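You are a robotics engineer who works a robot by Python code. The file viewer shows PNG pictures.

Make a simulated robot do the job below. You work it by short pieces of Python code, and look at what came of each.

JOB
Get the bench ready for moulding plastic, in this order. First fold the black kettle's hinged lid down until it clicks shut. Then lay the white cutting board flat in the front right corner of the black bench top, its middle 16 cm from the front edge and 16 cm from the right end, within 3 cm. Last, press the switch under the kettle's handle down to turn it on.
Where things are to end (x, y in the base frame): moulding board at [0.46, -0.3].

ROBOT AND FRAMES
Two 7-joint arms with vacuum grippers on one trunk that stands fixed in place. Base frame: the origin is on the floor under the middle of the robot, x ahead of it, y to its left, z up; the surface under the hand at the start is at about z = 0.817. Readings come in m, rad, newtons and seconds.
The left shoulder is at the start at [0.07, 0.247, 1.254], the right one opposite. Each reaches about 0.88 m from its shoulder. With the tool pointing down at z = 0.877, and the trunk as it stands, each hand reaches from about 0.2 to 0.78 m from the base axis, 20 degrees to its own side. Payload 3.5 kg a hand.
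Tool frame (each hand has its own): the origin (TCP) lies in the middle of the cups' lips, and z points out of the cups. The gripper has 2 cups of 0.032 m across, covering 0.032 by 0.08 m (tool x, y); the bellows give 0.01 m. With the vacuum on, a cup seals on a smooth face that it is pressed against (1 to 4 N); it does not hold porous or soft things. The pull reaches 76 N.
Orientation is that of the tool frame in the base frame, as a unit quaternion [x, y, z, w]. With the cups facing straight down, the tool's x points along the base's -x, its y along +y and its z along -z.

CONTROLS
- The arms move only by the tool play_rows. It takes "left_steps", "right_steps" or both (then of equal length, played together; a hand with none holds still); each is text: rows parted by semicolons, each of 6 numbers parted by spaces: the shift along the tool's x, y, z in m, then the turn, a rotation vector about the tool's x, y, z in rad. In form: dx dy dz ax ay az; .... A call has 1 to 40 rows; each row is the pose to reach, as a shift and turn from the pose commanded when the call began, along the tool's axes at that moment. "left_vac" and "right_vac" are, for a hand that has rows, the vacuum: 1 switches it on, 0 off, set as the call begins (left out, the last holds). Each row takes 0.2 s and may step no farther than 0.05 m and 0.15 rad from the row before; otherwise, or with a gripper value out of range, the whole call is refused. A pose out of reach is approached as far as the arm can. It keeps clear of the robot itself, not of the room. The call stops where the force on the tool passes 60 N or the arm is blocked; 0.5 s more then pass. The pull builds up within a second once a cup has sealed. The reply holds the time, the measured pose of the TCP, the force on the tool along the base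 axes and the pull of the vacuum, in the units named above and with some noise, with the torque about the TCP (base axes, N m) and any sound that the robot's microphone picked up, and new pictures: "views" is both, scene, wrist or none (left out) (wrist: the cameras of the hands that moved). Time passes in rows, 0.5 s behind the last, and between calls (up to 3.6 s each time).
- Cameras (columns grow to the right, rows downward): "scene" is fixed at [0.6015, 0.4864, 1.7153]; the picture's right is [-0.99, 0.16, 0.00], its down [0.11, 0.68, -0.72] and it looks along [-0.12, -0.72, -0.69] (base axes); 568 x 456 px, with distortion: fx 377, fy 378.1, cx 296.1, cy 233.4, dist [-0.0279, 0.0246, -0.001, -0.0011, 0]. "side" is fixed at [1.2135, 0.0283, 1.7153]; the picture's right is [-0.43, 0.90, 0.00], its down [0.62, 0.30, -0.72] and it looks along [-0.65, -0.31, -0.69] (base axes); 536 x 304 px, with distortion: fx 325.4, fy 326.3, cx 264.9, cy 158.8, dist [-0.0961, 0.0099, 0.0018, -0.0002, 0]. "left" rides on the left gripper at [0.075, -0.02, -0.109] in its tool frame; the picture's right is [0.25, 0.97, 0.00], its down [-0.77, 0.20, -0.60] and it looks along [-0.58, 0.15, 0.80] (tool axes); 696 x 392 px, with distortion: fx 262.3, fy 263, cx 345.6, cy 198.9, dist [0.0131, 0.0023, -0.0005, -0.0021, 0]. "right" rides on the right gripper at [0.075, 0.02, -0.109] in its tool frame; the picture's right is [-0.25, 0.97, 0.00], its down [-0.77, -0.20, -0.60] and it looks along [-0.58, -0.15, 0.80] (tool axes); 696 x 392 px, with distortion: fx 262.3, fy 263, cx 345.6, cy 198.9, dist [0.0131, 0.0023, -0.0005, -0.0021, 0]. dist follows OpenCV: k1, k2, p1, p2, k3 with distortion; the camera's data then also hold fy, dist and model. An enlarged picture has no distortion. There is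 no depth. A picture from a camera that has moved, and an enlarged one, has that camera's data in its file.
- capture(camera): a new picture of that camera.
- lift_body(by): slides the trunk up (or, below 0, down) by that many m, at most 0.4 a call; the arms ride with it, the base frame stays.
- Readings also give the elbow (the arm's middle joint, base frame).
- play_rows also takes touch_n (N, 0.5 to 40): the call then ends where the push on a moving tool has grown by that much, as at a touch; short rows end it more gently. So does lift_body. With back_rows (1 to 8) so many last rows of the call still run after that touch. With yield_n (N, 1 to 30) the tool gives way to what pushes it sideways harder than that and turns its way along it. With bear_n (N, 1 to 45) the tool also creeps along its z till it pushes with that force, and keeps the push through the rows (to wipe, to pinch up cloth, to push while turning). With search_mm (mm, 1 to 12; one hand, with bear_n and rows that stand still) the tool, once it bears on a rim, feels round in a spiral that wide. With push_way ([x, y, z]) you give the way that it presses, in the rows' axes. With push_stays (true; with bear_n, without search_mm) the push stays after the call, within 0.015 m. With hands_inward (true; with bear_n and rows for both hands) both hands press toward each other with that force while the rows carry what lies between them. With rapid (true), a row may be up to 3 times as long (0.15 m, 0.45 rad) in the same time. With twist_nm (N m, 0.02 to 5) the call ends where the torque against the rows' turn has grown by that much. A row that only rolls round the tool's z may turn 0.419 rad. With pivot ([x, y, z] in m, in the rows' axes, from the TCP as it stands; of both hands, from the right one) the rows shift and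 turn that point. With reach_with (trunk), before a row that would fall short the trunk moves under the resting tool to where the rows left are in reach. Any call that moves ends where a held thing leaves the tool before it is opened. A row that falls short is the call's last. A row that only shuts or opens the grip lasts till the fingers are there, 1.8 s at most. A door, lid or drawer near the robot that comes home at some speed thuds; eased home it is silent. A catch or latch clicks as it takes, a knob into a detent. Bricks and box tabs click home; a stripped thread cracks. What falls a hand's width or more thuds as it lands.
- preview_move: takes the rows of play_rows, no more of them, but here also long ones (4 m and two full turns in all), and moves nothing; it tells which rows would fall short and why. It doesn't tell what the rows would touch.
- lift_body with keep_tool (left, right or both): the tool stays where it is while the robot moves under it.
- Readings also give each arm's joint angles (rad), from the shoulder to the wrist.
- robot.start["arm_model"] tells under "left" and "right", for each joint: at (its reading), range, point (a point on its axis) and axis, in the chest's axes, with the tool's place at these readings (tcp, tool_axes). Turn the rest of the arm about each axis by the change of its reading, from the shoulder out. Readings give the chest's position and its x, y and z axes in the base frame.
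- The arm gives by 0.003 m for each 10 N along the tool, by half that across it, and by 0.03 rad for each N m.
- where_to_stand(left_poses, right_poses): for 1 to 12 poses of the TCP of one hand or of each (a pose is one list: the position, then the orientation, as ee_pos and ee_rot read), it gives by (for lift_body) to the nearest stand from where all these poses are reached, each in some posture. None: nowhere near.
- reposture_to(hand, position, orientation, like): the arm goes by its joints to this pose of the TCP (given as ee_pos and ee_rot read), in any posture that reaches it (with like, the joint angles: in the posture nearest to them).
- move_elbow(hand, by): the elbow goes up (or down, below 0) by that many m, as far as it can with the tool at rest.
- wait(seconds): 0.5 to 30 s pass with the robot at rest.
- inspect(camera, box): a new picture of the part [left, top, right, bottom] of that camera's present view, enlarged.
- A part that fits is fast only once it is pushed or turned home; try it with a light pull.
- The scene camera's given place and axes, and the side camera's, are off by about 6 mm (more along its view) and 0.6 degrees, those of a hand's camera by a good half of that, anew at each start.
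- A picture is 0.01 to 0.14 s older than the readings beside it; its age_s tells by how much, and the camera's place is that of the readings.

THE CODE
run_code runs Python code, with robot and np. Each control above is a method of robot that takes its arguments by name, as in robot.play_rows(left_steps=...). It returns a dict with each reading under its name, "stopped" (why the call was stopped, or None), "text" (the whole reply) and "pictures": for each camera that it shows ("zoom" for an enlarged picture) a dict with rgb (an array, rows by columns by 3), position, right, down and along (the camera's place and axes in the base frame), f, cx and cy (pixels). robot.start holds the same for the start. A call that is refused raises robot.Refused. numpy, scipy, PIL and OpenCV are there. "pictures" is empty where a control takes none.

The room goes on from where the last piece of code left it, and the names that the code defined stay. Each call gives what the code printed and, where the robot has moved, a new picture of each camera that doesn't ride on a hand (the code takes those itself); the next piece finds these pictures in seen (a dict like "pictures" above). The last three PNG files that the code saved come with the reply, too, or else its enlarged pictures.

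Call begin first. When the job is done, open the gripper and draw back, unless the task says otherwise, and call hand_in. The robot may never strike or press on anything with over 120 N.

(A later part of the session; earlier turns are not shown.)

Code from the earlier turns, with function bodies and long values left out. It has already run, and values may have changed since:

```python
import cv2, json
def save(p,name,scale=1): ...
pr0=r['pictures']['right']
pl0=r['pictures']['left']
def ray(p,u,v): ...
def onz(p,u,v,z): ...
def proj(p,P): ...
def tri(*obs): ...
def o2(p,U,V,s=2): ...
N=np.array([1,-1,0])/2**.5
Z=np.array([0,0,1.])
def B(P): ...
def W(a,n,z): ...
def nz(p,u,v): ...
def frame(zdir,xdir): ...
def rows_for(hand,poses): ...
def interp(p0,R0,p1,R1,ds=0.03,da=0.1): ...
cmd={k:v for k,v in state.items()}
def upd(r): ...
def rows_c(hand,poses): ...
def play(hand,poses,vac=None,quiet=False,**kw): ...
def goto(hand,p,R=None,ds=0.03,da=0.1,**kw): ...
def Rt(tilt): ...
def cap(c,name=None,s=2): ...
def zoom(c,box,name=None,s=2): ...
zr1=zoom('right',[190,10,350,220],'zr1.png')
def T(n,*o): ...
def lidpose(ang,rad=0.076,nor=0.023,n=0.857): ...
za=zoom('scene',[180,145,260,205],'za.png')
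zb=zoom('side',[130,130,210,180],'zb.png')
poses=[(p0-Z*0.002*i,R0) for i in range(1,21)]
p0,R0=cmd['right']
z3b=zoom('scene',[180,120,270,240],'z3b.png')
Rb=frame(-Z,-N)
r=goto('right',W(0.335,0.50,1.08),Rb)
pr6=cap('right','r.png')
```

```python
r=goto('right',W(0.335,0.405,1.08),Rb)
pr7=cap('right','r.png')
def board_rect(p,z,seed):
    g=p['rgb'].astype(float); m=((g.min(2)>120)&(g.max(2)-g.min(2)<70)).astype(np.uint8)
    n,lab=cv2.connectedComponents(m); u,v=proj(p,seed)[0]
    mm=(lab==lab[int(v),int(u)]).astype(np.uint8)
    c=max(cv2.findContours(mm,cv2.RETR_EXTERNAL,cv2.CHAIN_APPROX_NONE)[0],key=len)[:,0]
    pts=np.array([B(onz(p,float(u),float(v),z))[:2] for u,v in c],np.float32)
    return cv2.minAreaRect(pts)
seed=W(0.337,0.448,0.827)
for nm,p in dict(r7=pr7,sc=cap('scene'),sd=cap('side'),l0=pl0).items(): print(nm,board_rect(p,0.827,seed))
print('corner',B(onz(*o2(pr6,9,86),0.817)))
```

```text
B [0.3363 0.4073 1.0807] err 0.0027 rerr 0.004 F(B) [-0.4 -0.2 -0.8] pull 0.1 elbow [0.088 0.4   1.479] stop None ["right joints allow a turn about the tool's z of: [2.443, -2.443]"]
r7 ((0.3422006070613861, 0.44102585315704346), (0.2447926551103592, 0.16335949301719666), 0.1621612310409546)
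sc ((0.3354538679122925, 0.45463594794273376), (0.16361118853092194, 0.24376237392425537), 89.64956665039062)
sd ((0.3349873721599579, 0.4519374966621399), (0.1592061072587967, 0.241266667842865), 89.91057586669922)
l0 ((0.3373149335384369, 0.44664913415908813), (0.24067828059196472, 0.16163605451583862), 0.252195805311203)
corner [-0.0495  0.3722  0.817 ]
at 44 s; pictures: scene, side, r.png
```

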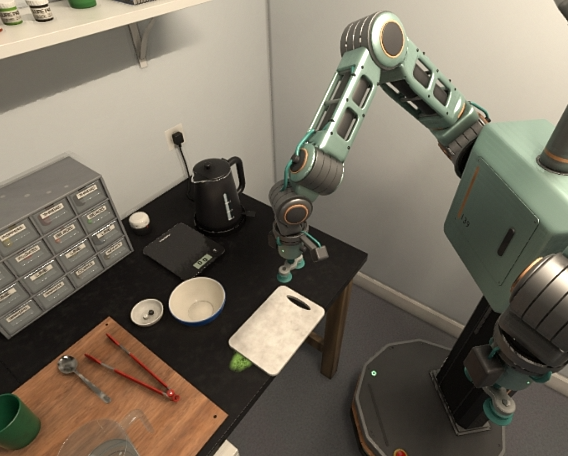

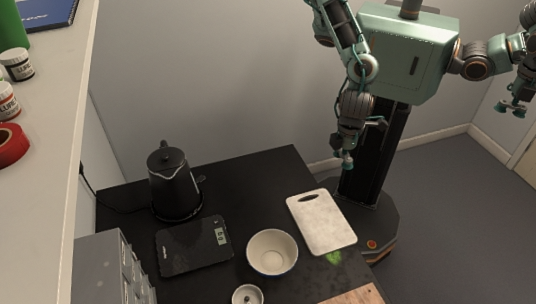

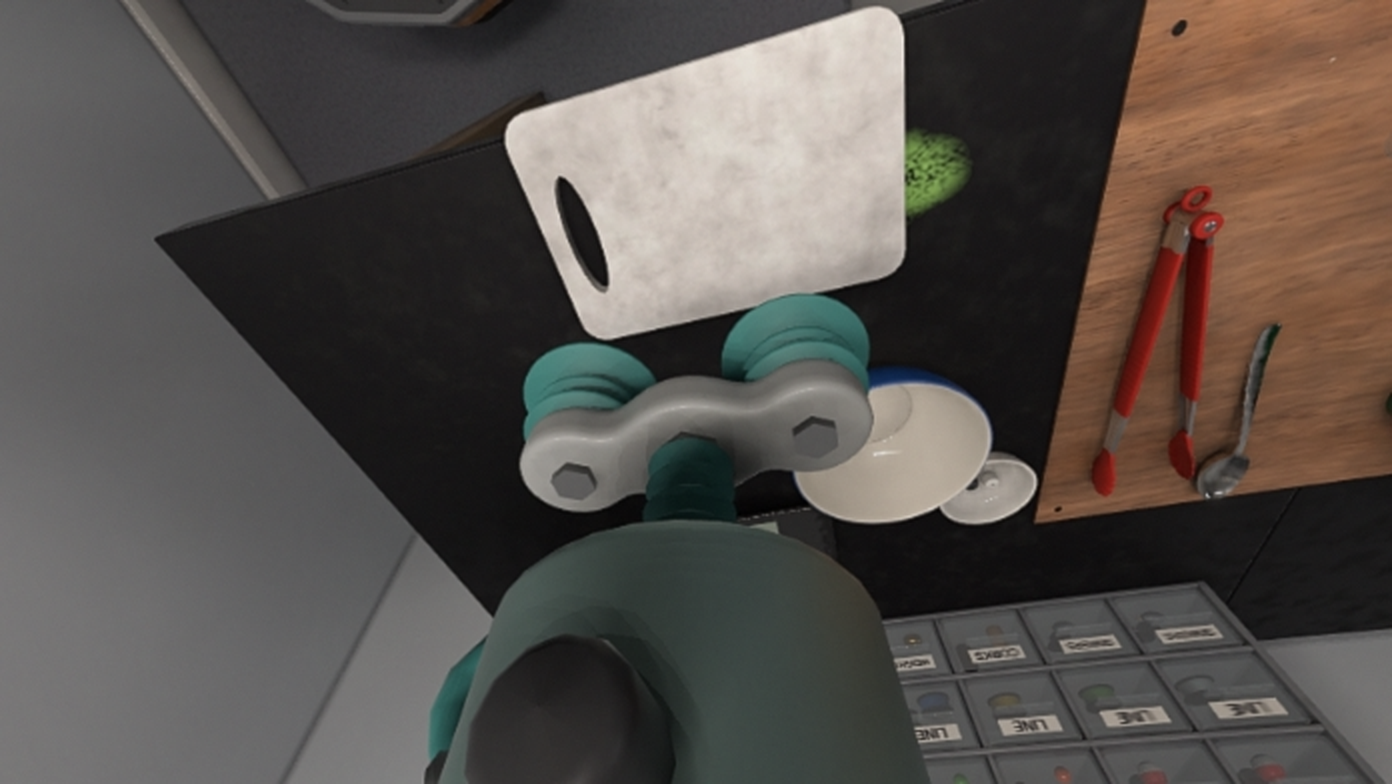

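```python
r=goto('right',W(0.339,0.447,0.90),Rb)
r=goto('right',W(0.339,0.447,0.855),Rb,ds=0.012)
p0,R0=cmd['right']
r=play('right',[(p0-Z*0.002*i,R0) for i in range(1,22)],vac=1,touch_n=4)
r=robot.wait(seconds=1.0); upd(r); print(B(r['right_force']),B(r['right_ee_pos']),r['right_pull'])
pr8=cap('right','r.png')
```

```text
B [0.3385 0.4485 0.9006] err 0.0017 rerr 0.004 F(B) [-0.3 -0.1  0.7] pull 0.0 elbow [0.148 0.437 1.354] stop None ["right joints allow a turn about the tool's z of: [2.618, -2.443]"]
B [0.3389 0.4472 0.8567] err 0.0017 rerr 0.003 F(B) [0.6 0.  0. ] pull 0.2 elbow [0.155 0.436 1.315] stop None ["right joints allow a turn about the tool's z of: [2.618, -2.269]"]
B [0.34   0.4482 0.8299] err 0.0170 rerr 0.003 F(B) [-0.4 -0.3  0.7] pull 75.8 elbow [0.161 0.435 1.296] stop stopped in row 14 (right hand): the force on the tool changed by as much as was asked; the commanded pose now lies on the row's line, as far along as the tool got ["right joints allow a turn about the tool's z of: [2.793, -4.189]", "stopped in row 14 (right hand): the force on the tool changed by as much as was asked; the commanded pose now lies on the row's line, as far along as the tool got"]
[-0.1414 -0.     -0.1   ] [0.34   0.4482 0.83  ] 75.5
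at 52 s; pictures: scene, side, r.png
```

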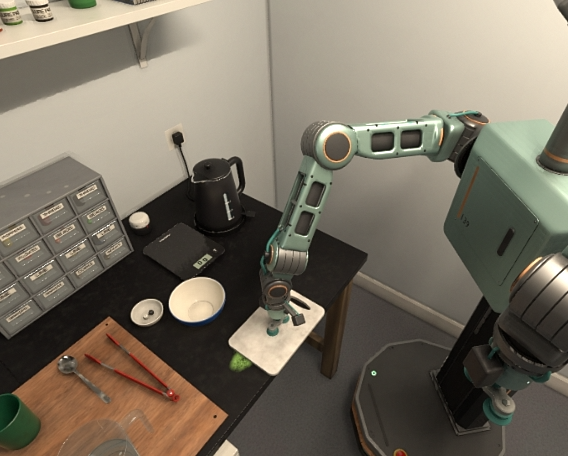

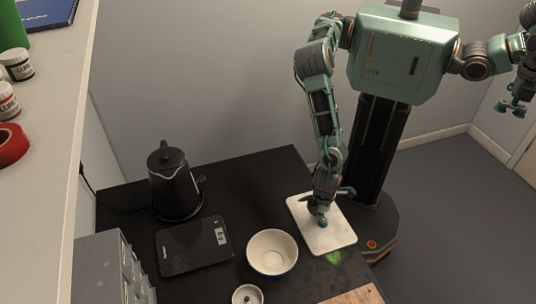

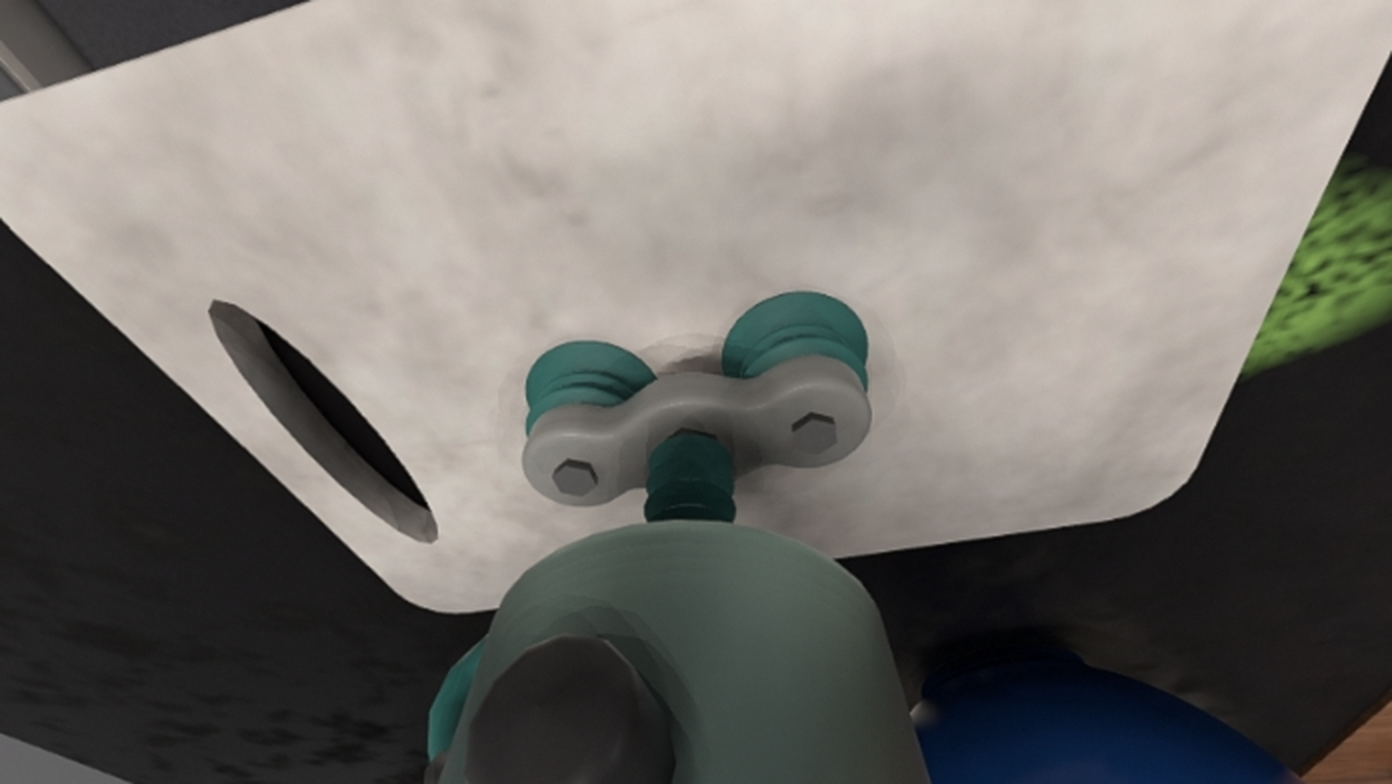

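```python
r=goto('right',W(0.340,0.448,0.872),Rb,ds=0.008)
assert r['right_pull']>50
r=goto('right',W(0.19,0.46,0.872),Rb,ds=0.018)
r=goto('right',W(0.1135,0.539,0.872),Rb,ds=0.015)
pr9=cap('right','r.png')
```

```text
B [0.3391 0.4472 0.8723] err 0.0012 rerr 0.003 F(B) [-0.2 -0.2 -3.6] pull 75.4 elbow [0.151 0.437 1.334] stop None ["right joints allow a turn about the tool's z of: [2.618, -2.269]"]
B [0.1883 0.4594 0.8726] err 0.0019 rerr 0.003 F(B) [ 0.1 -0.8 -4.4] pull 75.4 elbow [0.08  0.496 1.372] stop None ["right joints allow a turn about the tool's z of: [2.443, -4.014]"]
B [0.1123 0.5391 0.8733] err 0.0018 rerr 0.007 F(B) [-1.1 -0.2 -3.7] pull 75.4 elbow [0.012 0.53  1.379] stop None ["right joints allow a turn about the tool's z of: [2.618, -3.84]"]
at 57 s; pictures: scene, side, r.png
```

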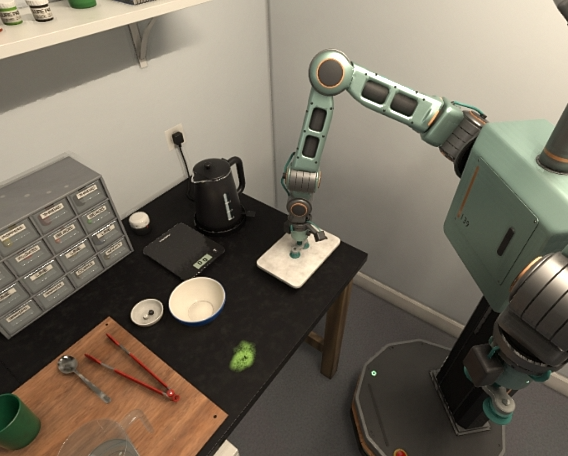

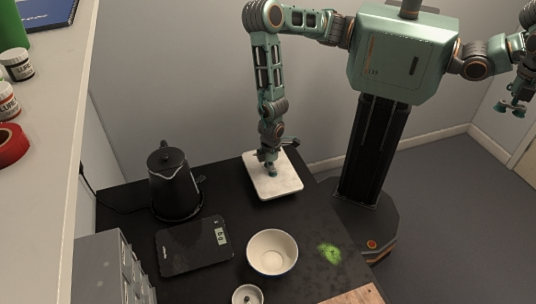

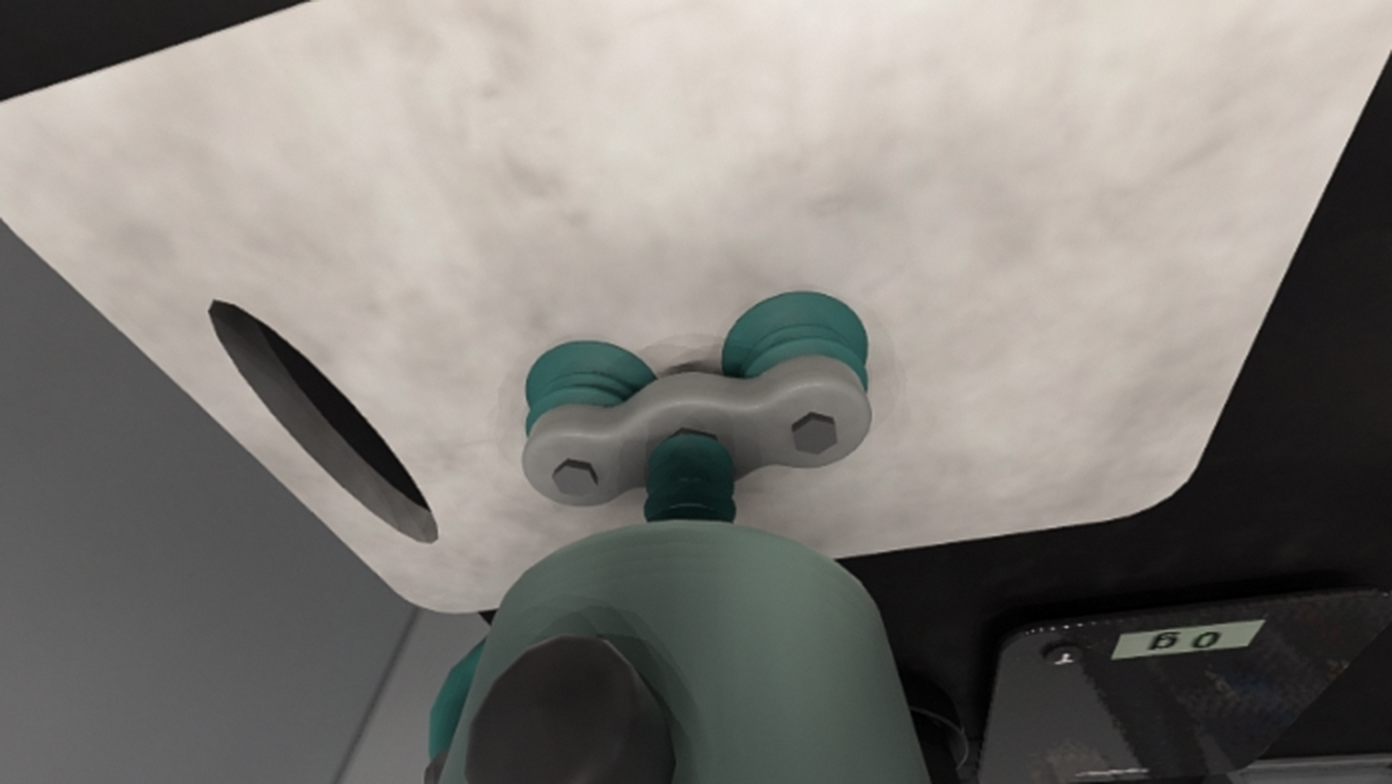

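```python
r=goto('right',W(0.1135,0.539,0.845),Rb,ds=0.007)
p0,R0=cmd['right']
r=play('right',[(p0-Z*0.0015*i,R0) for i in range(1,17)],touch_n=6)
r=robot.wait(seconds=0.6); upd(r); print(B(r['right_force']),B(r['right_ee_pos']),r['right_pull'],r['right_wrist_torque'])
```

```text
B [0.1132 0.5387 0.8457] err 0.0008 rerr 0.006 F(B) [-0.6  0.5 -4.3] pull 75.4 elbow [0.019 0.536 1.357] stop None ["right joints allow a turn about the tool's z of: [2.618, -3.84]"]
B [0.1112 0.5378 0.8288] err 0.0082 rerr 0.005 F(B) [ 0.3  0.3 -3.6] pull 75.2 elbow [0.024 0.538 1.342] stop stopped in row 14 (right hand): the force on the tool changed by as much as was asked; the commanded pose now lies on the row's line, as far along as the tool got ["right joints allow a turn about the tool's z of: [2.793, -4.014]", "stopped in row 14 (right hand): the force on the tool changed by as much as was asked; the commanded pose now lies on the row's line, as far along as the tool got"]
[-0.5657  0.8485 -2.6   ] [0.1112 0.5378 0.8288] 75.5 [-0.01, -0.06, 0.03]
at 63 s; pictures: scene, side
```

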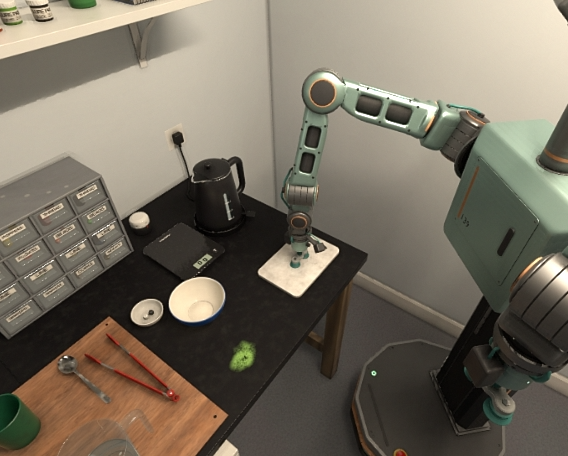

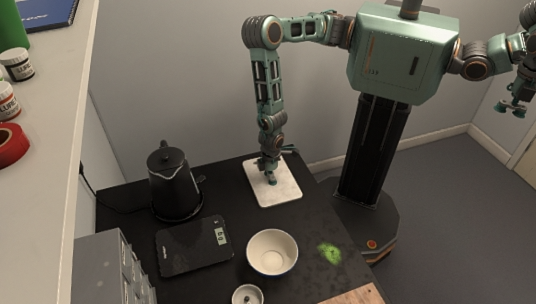

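```python
p0,R0=cmd['right']
r=play('right',[(p0-Z*0.001,R0)]*3)
p0,R0=cmd['right']
r=play('right',[(p0,R0)]*5,vac=0)
assert r['right_pull']<3
r=goto('right',W(0.111,0.538,0.87),Rb,ds=0.008)
r=goto('right',W(0.11,0.50,1.08),Rb)
pr10=cap('right','r.png')
seed=W(0.113,0.537,0.829)
for nm,p in dict(r=pr10,sc=cap('scene'),sd=cap('side')).items():
    try: print(nm,board_rect(p,0.829,seed))
    except Exception as e: print(nm,e)
```

```text
B [0.1112 0.5378 0.8287] err 0.0009 rerr 0.000 F(B) [-1.3  0.8 -0.2] pull 75.6 elbow [0.024 0.538 1.342] stop None ["right joints allow a turn about the tool's z of: [2.793, -4.014]"]
B [0.1114 0.5385 0.8279] err 0.0008 rerr 0.000 F(B) [0.4 0.1 1. ] pull 0.1 elbow [0.026 0.54  1.338] stop None ["right joints allow a turn about the tool's z of: [2.793, -4.014]"]
B [0.1107 0.538  0.869 ] err 0.0011 rerr 0.004 F(B) [ 0.1  0.1 -0.1] pull 0.0 elbow [0.012 0.531 1.378] stop None ["right joints allow a turn about the tool's z of: [2.618, -3.84]"]
B [0.1092 0.5019 1.0794] err 0.0022 rerr 0.004 F(B) [0.1 0.2 0.7] pull 0.1 elbow [-0.073  0.438  1.537] stop None ["right joints allow a turn about the tool's z of: [2.443, -3.665]"]
r ((0.11512579768896103, 0.5314722061157227), (0.24332869052886963, 0.1629888415336609), 0.5859836935997009)
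sc ((0.10758144408464432, 0.5453086495399475), (0.24247172474861145, 0.16451719403266907), 0.4963175058364868)
sd ((0.10859984904527664, 0.542204737663269), (0.24178381264209747, 0.1595148742198944), 0.24182961881160736)
at 69 s; pictures: scene, side, r.png
```

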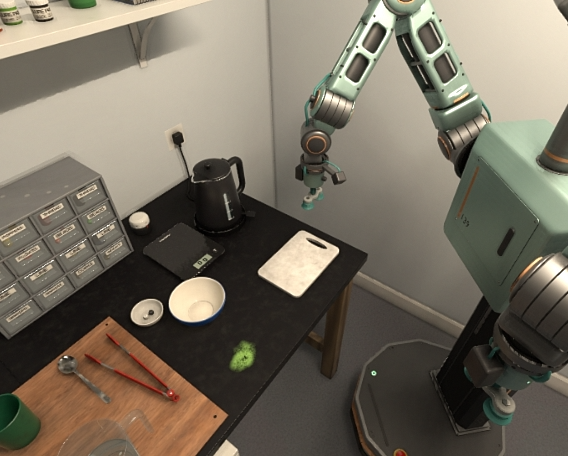

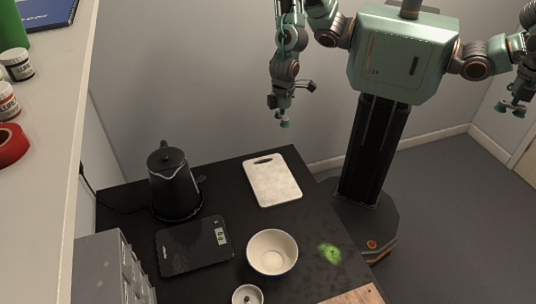

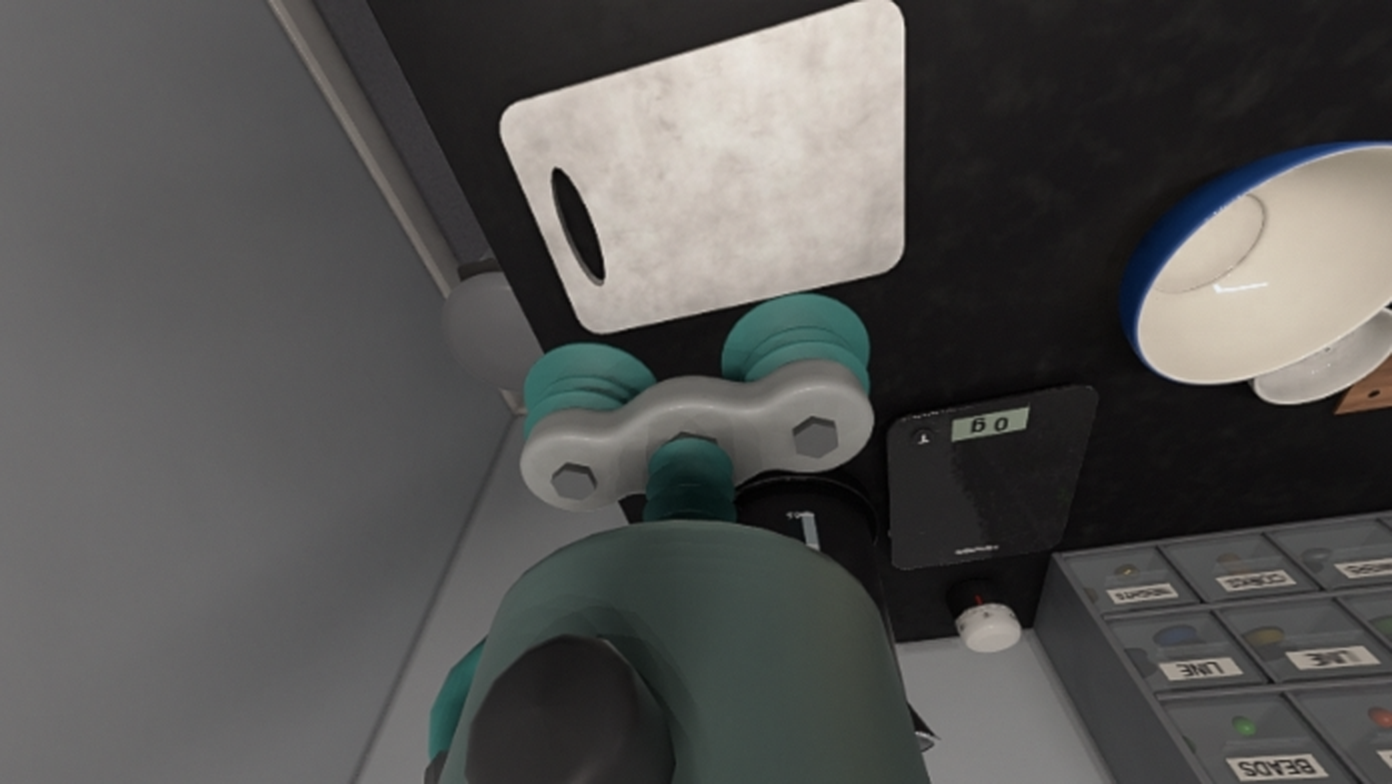

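```python
rad=W(-0.5,-0.866,0); tan=W(0.866,-0.5,0)
Rs=frame(-Z,tan)
SW=W(0.055,0.783,0.857)
p1=SW+rad*0.075; p1[2]=1.0
print(robot.preview_move(right_steps=rows_c('right',[(p1,Rs),(SW+rad*0.03-Z*0.03,Rs)]))['text'])
r=goto('right',p1+Z*0.04,Rs)
print(r['right_joint angles'])
pr11=cap('right','r1.png')
r=goto('right',p1-Z*0.07,Rs,ds=0.02)
pr12=cap('right','r2.png')
```

```text
every row is in reach
B [0.0186 0.7188 1.039 ] err 0.0017 rerr 0.005 F(B) [ 0.1  0.2 -0.5] pull 0.0 elbow [-0.118  0.52   1.452] stop None ["right joints allow a turn about the tool's z of: [2.269, -4.887]"]
[2.417, 0.616, 0.003, 1.62, 0.562, -0.62, 1.047]
B [0.0184 0.719  0.9276] err 0.0027 rerr 0.004 F(B) [-0.8 -0.4 -0.4] pull 0.0 elbow [-0.099  0.558  1.381] stop None ["right joints allow a turn about the tool's z of: [2.269, -5.061]"]
at 73 s; pictures: scene, side, r1.png, r2.png
```

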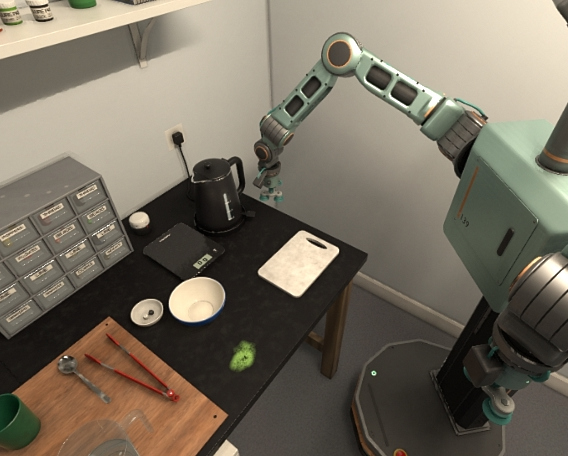

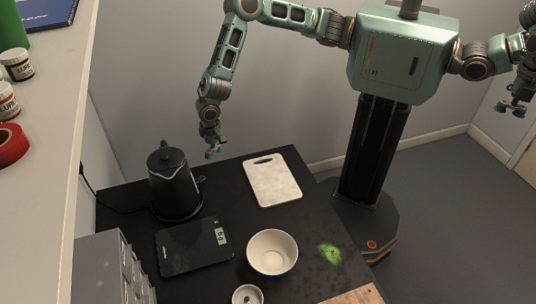

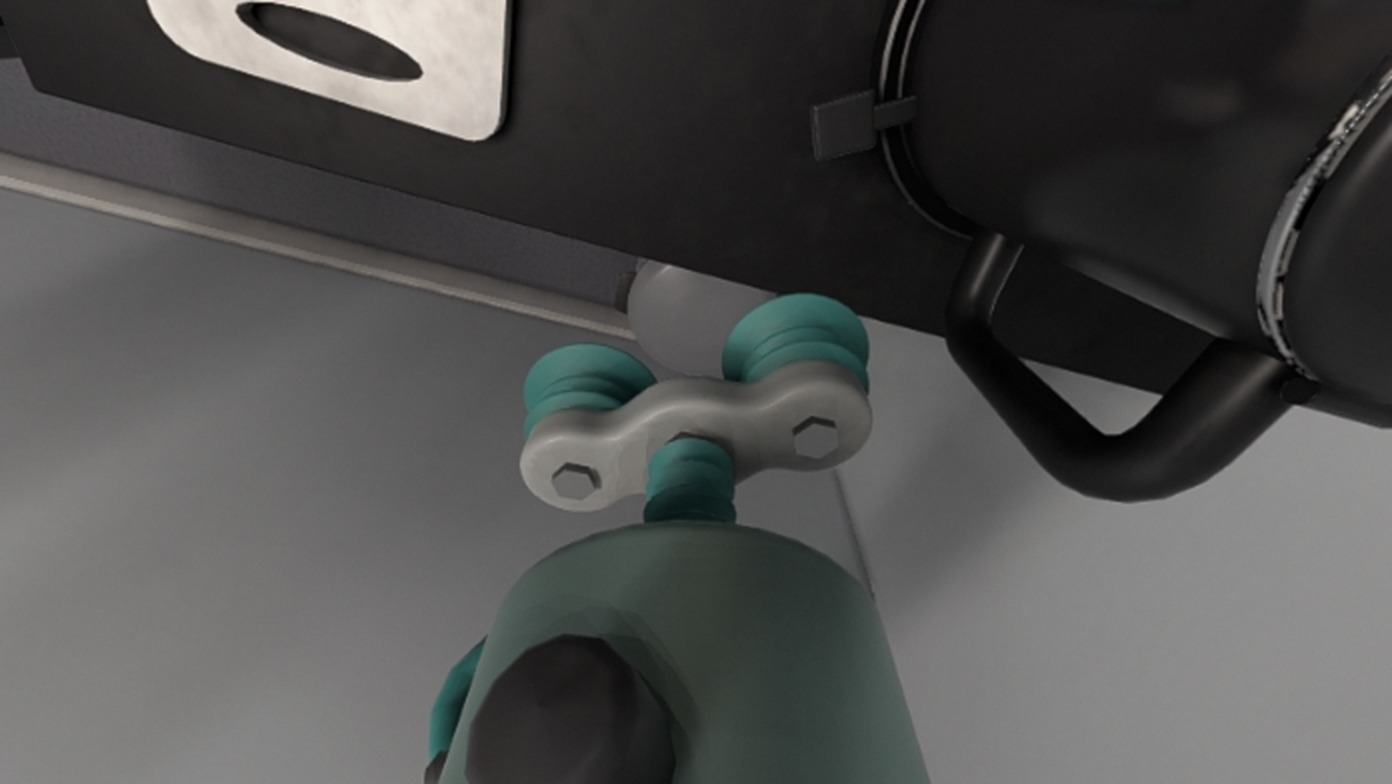

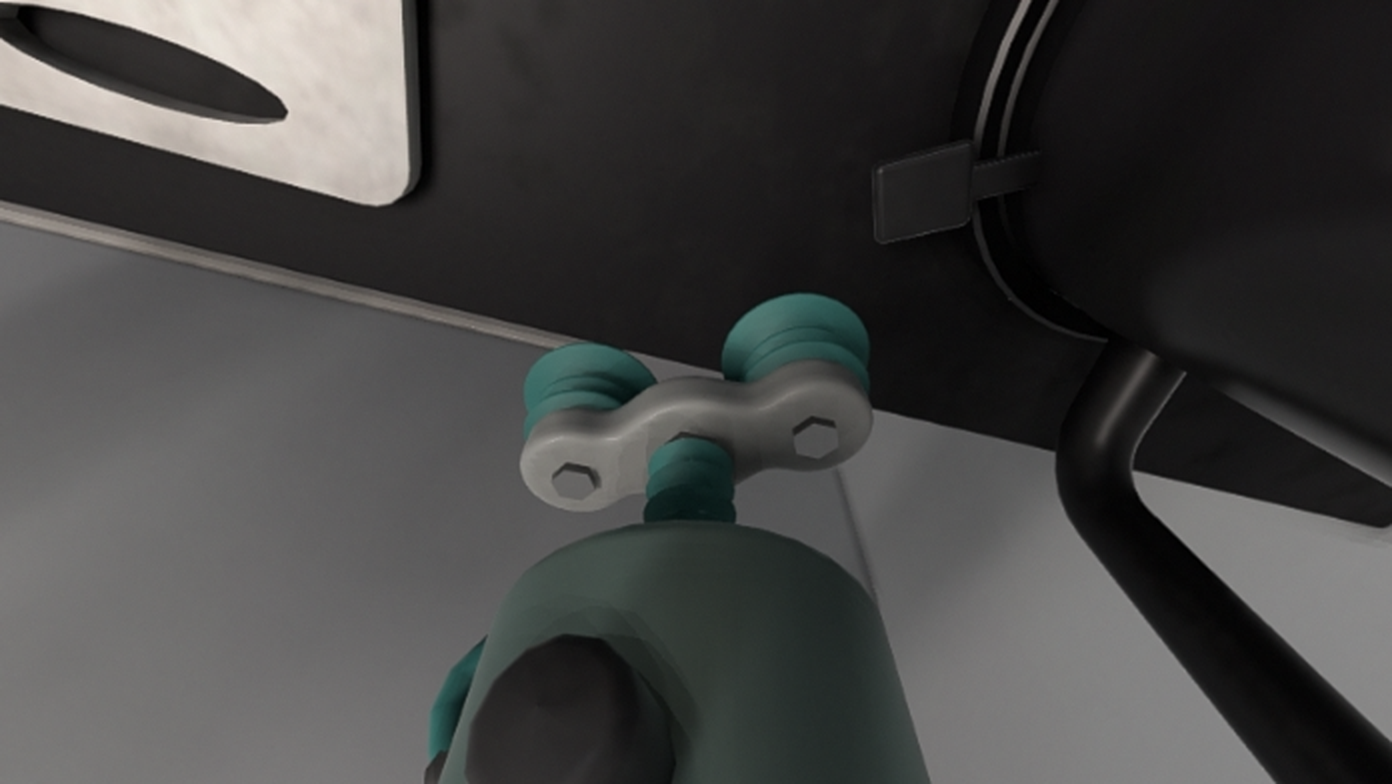

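```python
X=T('c',o2(pr11,844,125),o2(pr12,924,192))
X2=T('c',o2(pr11,844,125),o2(pr12,924,192),o2(zr1,873,128),o2(pr0,712,288))
X3=T('c',o2(pr12,924,192),o2(z3b,764,708))
for U,V in [(876,167),(972,141),(970,222),(879,243),(1036,168)]: print(B(onz(*o2(pr12,U,V),0.858)))
```

```text
c [0.0634 0.7856 0.8529] [0.0015, 0.0015]
c [0.0607 0.787  0.8407] [0.0016, 0.005, 0.0057, 0.0008]
c [0.0701 0.7732 0.8824] [0.0014, 0.0014]
[0.0684 0.7649 0.858 ]
[0.0829 0.7898 0.858 ]
[0.0611 0.8035 0.858 ]
[0.0465 0.7775 0.858 ]
[0.0813 0.8137 0.858 ]
at 73 s; pictures: none, as the robot has not moved
```

```python
SW=W(0.059,0.784,0.857)
p=SW+rad*0.033
r=goto('right',p+Z*0.06,Rs,ds=0.012)
r=goto('right',p+Z*0.025,Rs,ds=0.008)
pr13=cap('right','r.png')
z7=zoom('scene',[205,135,305,240],'z7.png'); z8=zoom('side',[150,120,250,210],'z8.png')
```

```text
B [0.0452 0.757  0.9151] err 0.0036 rerr 0.004 F(B) [ 0.4 -0.1 -0.8] pull 0.0 elbow [-0.067  0.567  1.35 ] stop None ["right joints allow a turn about the tool's z of: [2.443, -5.236]"]
B [0.0445 0.7565 0.8791] err 0.0037 rerr 0.004 F(B) [-0.7 -0.1 -0.7] pull 0.0 elbow [-0.06   0.57   1.322] stop None ["right joints allow a turn about the tool's z of: [2.443, -5.411]"]
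at 76 s; pictures: scene, side, r.png, z7.png, z8.png
```

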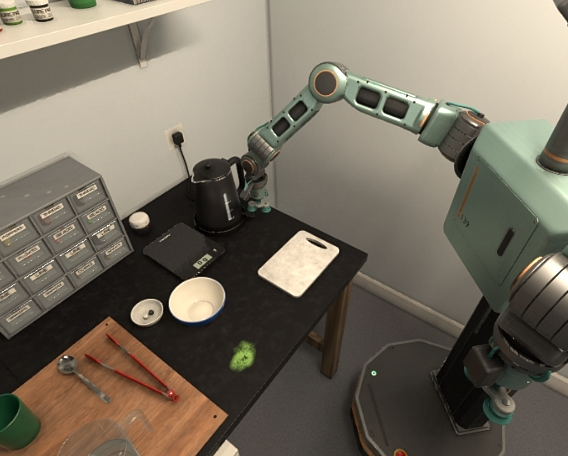

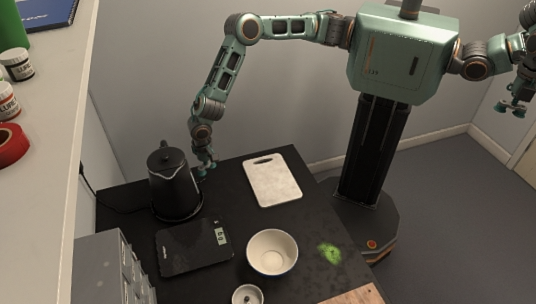

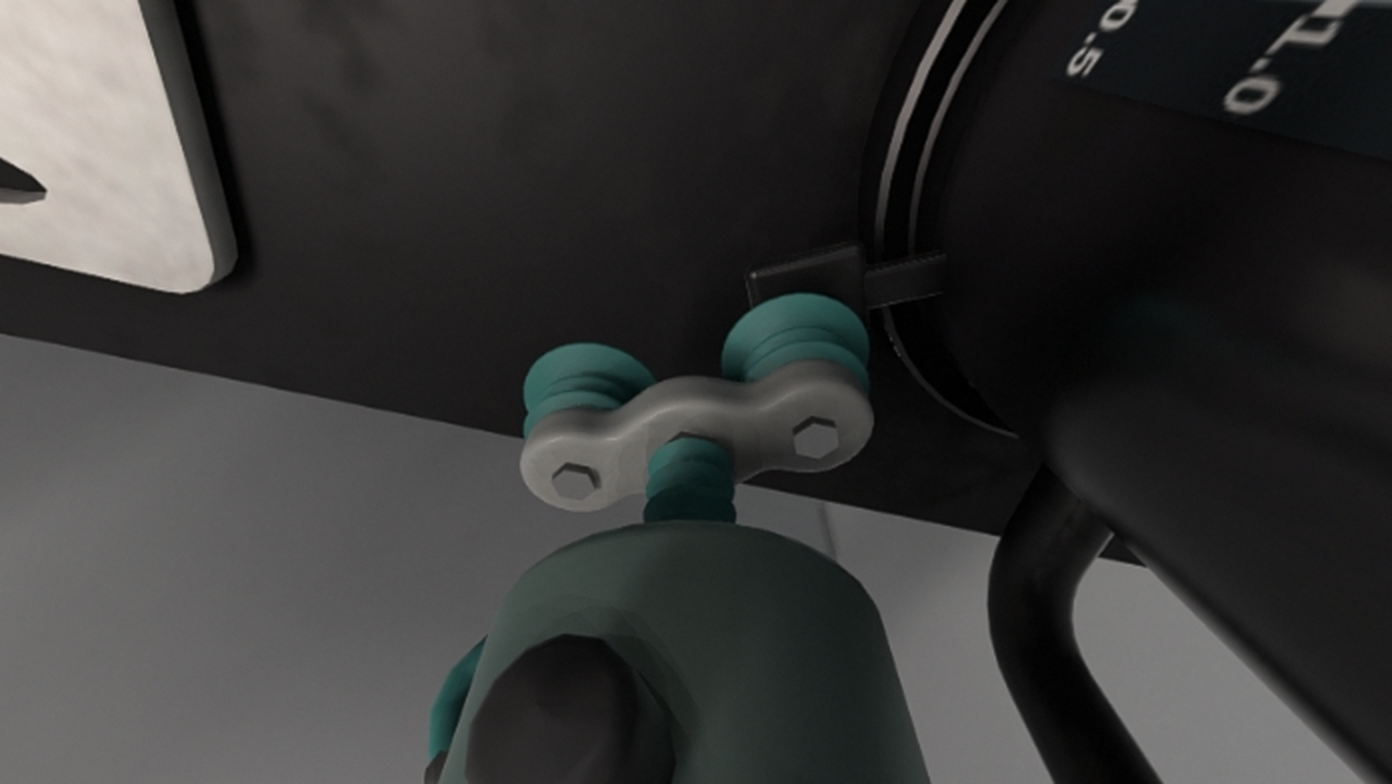

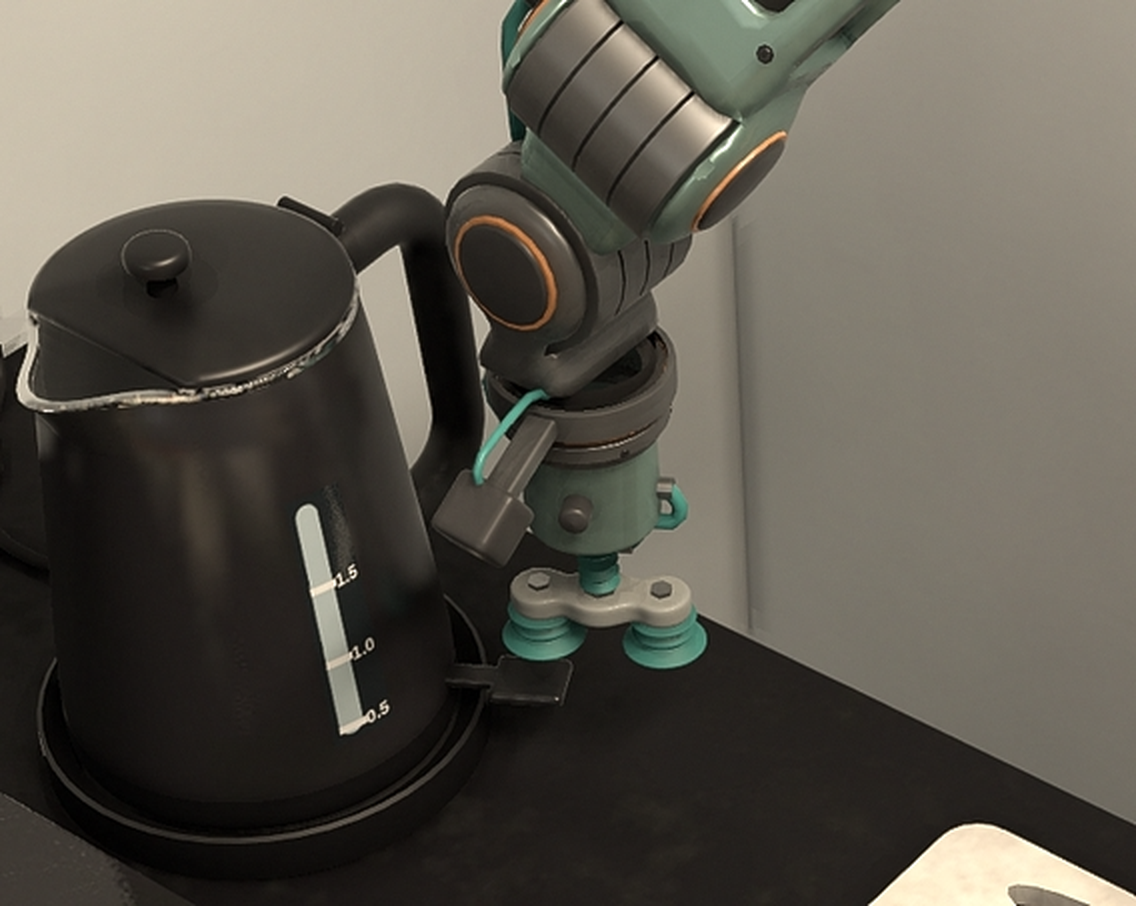

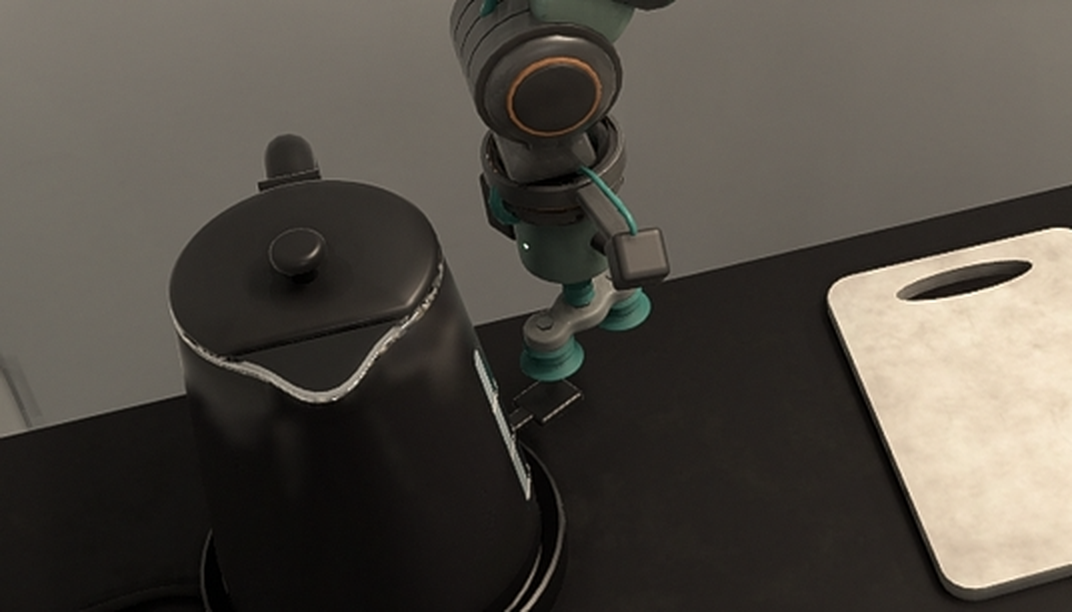

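```python
p0,R0=cmd['right']
r=play('right',[(p0-Z*0.0015*i,R0) for i in range(1,35)],vac=0,touch_n=7)
pr14=cap('right','r.png')
z7=zoom('scene',[205,135,305,240],'z7.png')
```

```text
B [0.0433 0.7553 0.8336] err 0.0027 rerr 0.006 F(B) [-1.2 -1.5  5.8] pull 0.1 elbow [-0.051  0.573  1.284] stop None ["right joints allow a turn about the tool's z of: [2.618, -5.585]", 'heard: click']
at 83 s; pictures: scene, side, r.png, z7.png
```

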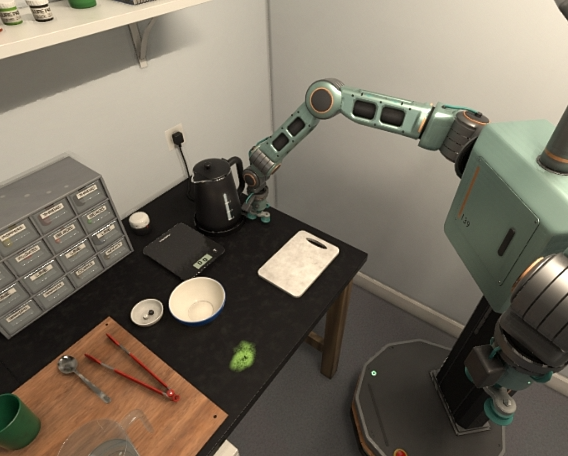

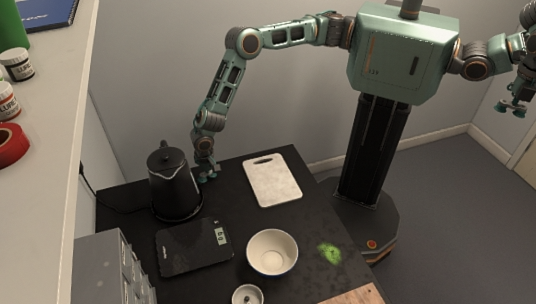

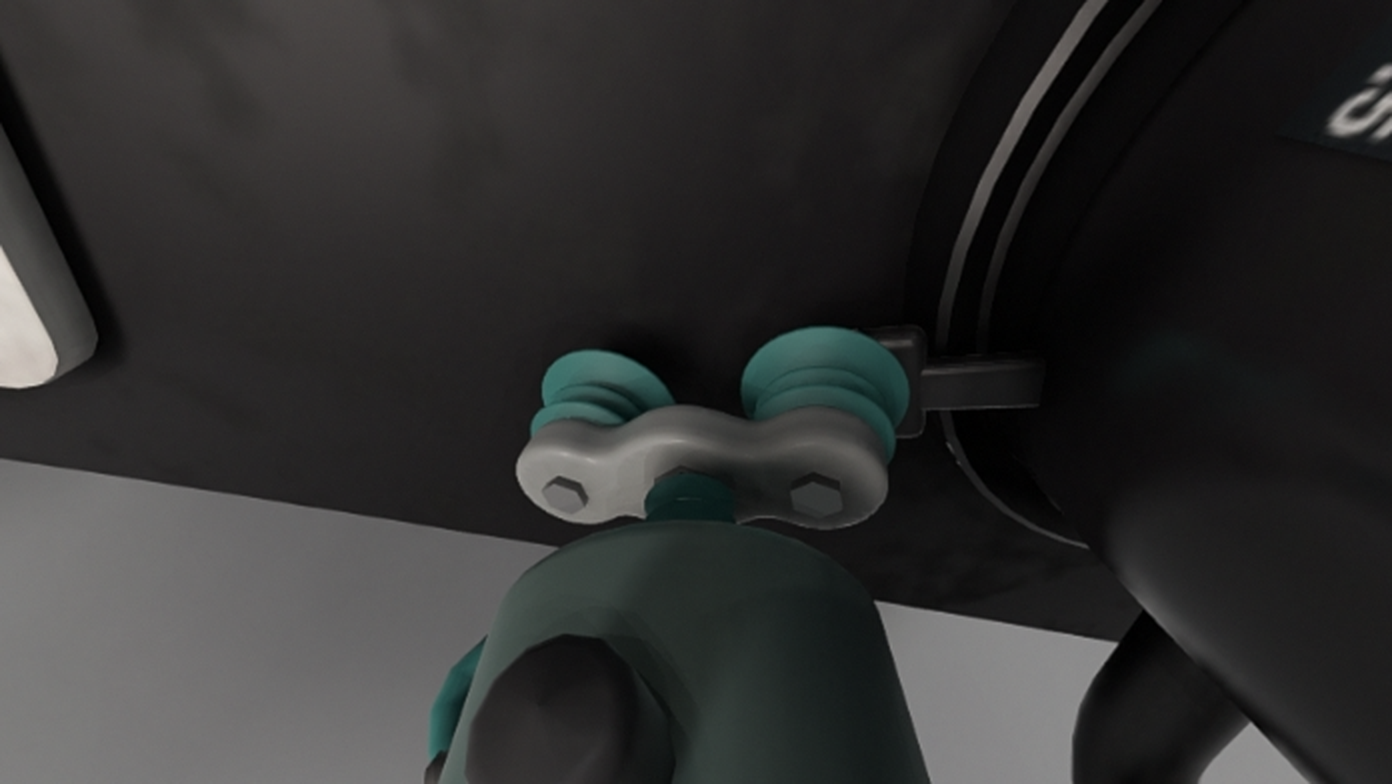

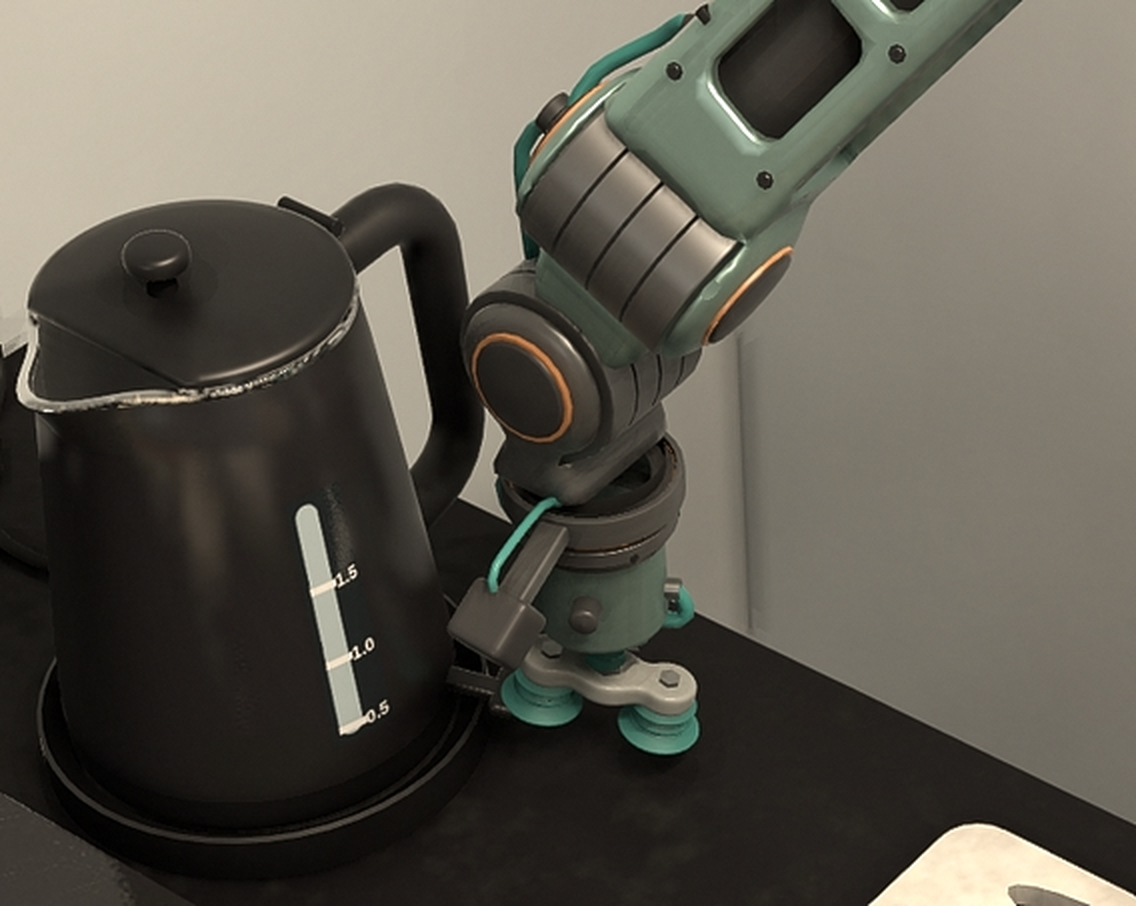

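```python
p0,R0=cmd['right']
r=goto('right',p0+Z*0.06,Rs,ds=0.006)
r=goto('right',p1-Z*0.07,Rs,ds=0.015)
pr15=cap('right','r.png')
z7=zoom('scene',[205,135,305,240],'z7.png')
```

```text
B [0.0436 0.7565 0.8903] err 0.0017 rerr 0.004 F(B) [ 0.2 -0.9  0. ] pull 0.2 elbow [-0.061  0.569  1.329] stop None ["right joints allow a turn about the tool's z of: [2.443, -5.236]"]
B [0.0173 0.7198 0.9299] err 0.0017 rerr 0.004 F(B) [ 0.2 -0.5 -0.3] pull 0.1 elbow [-0.101  0.558  1.382] stop None ["right joints allow a turn about the tool's z of: [2.269, -5.061]"]
at 87 s; pictures: scene, side, r.png, z7.png
```

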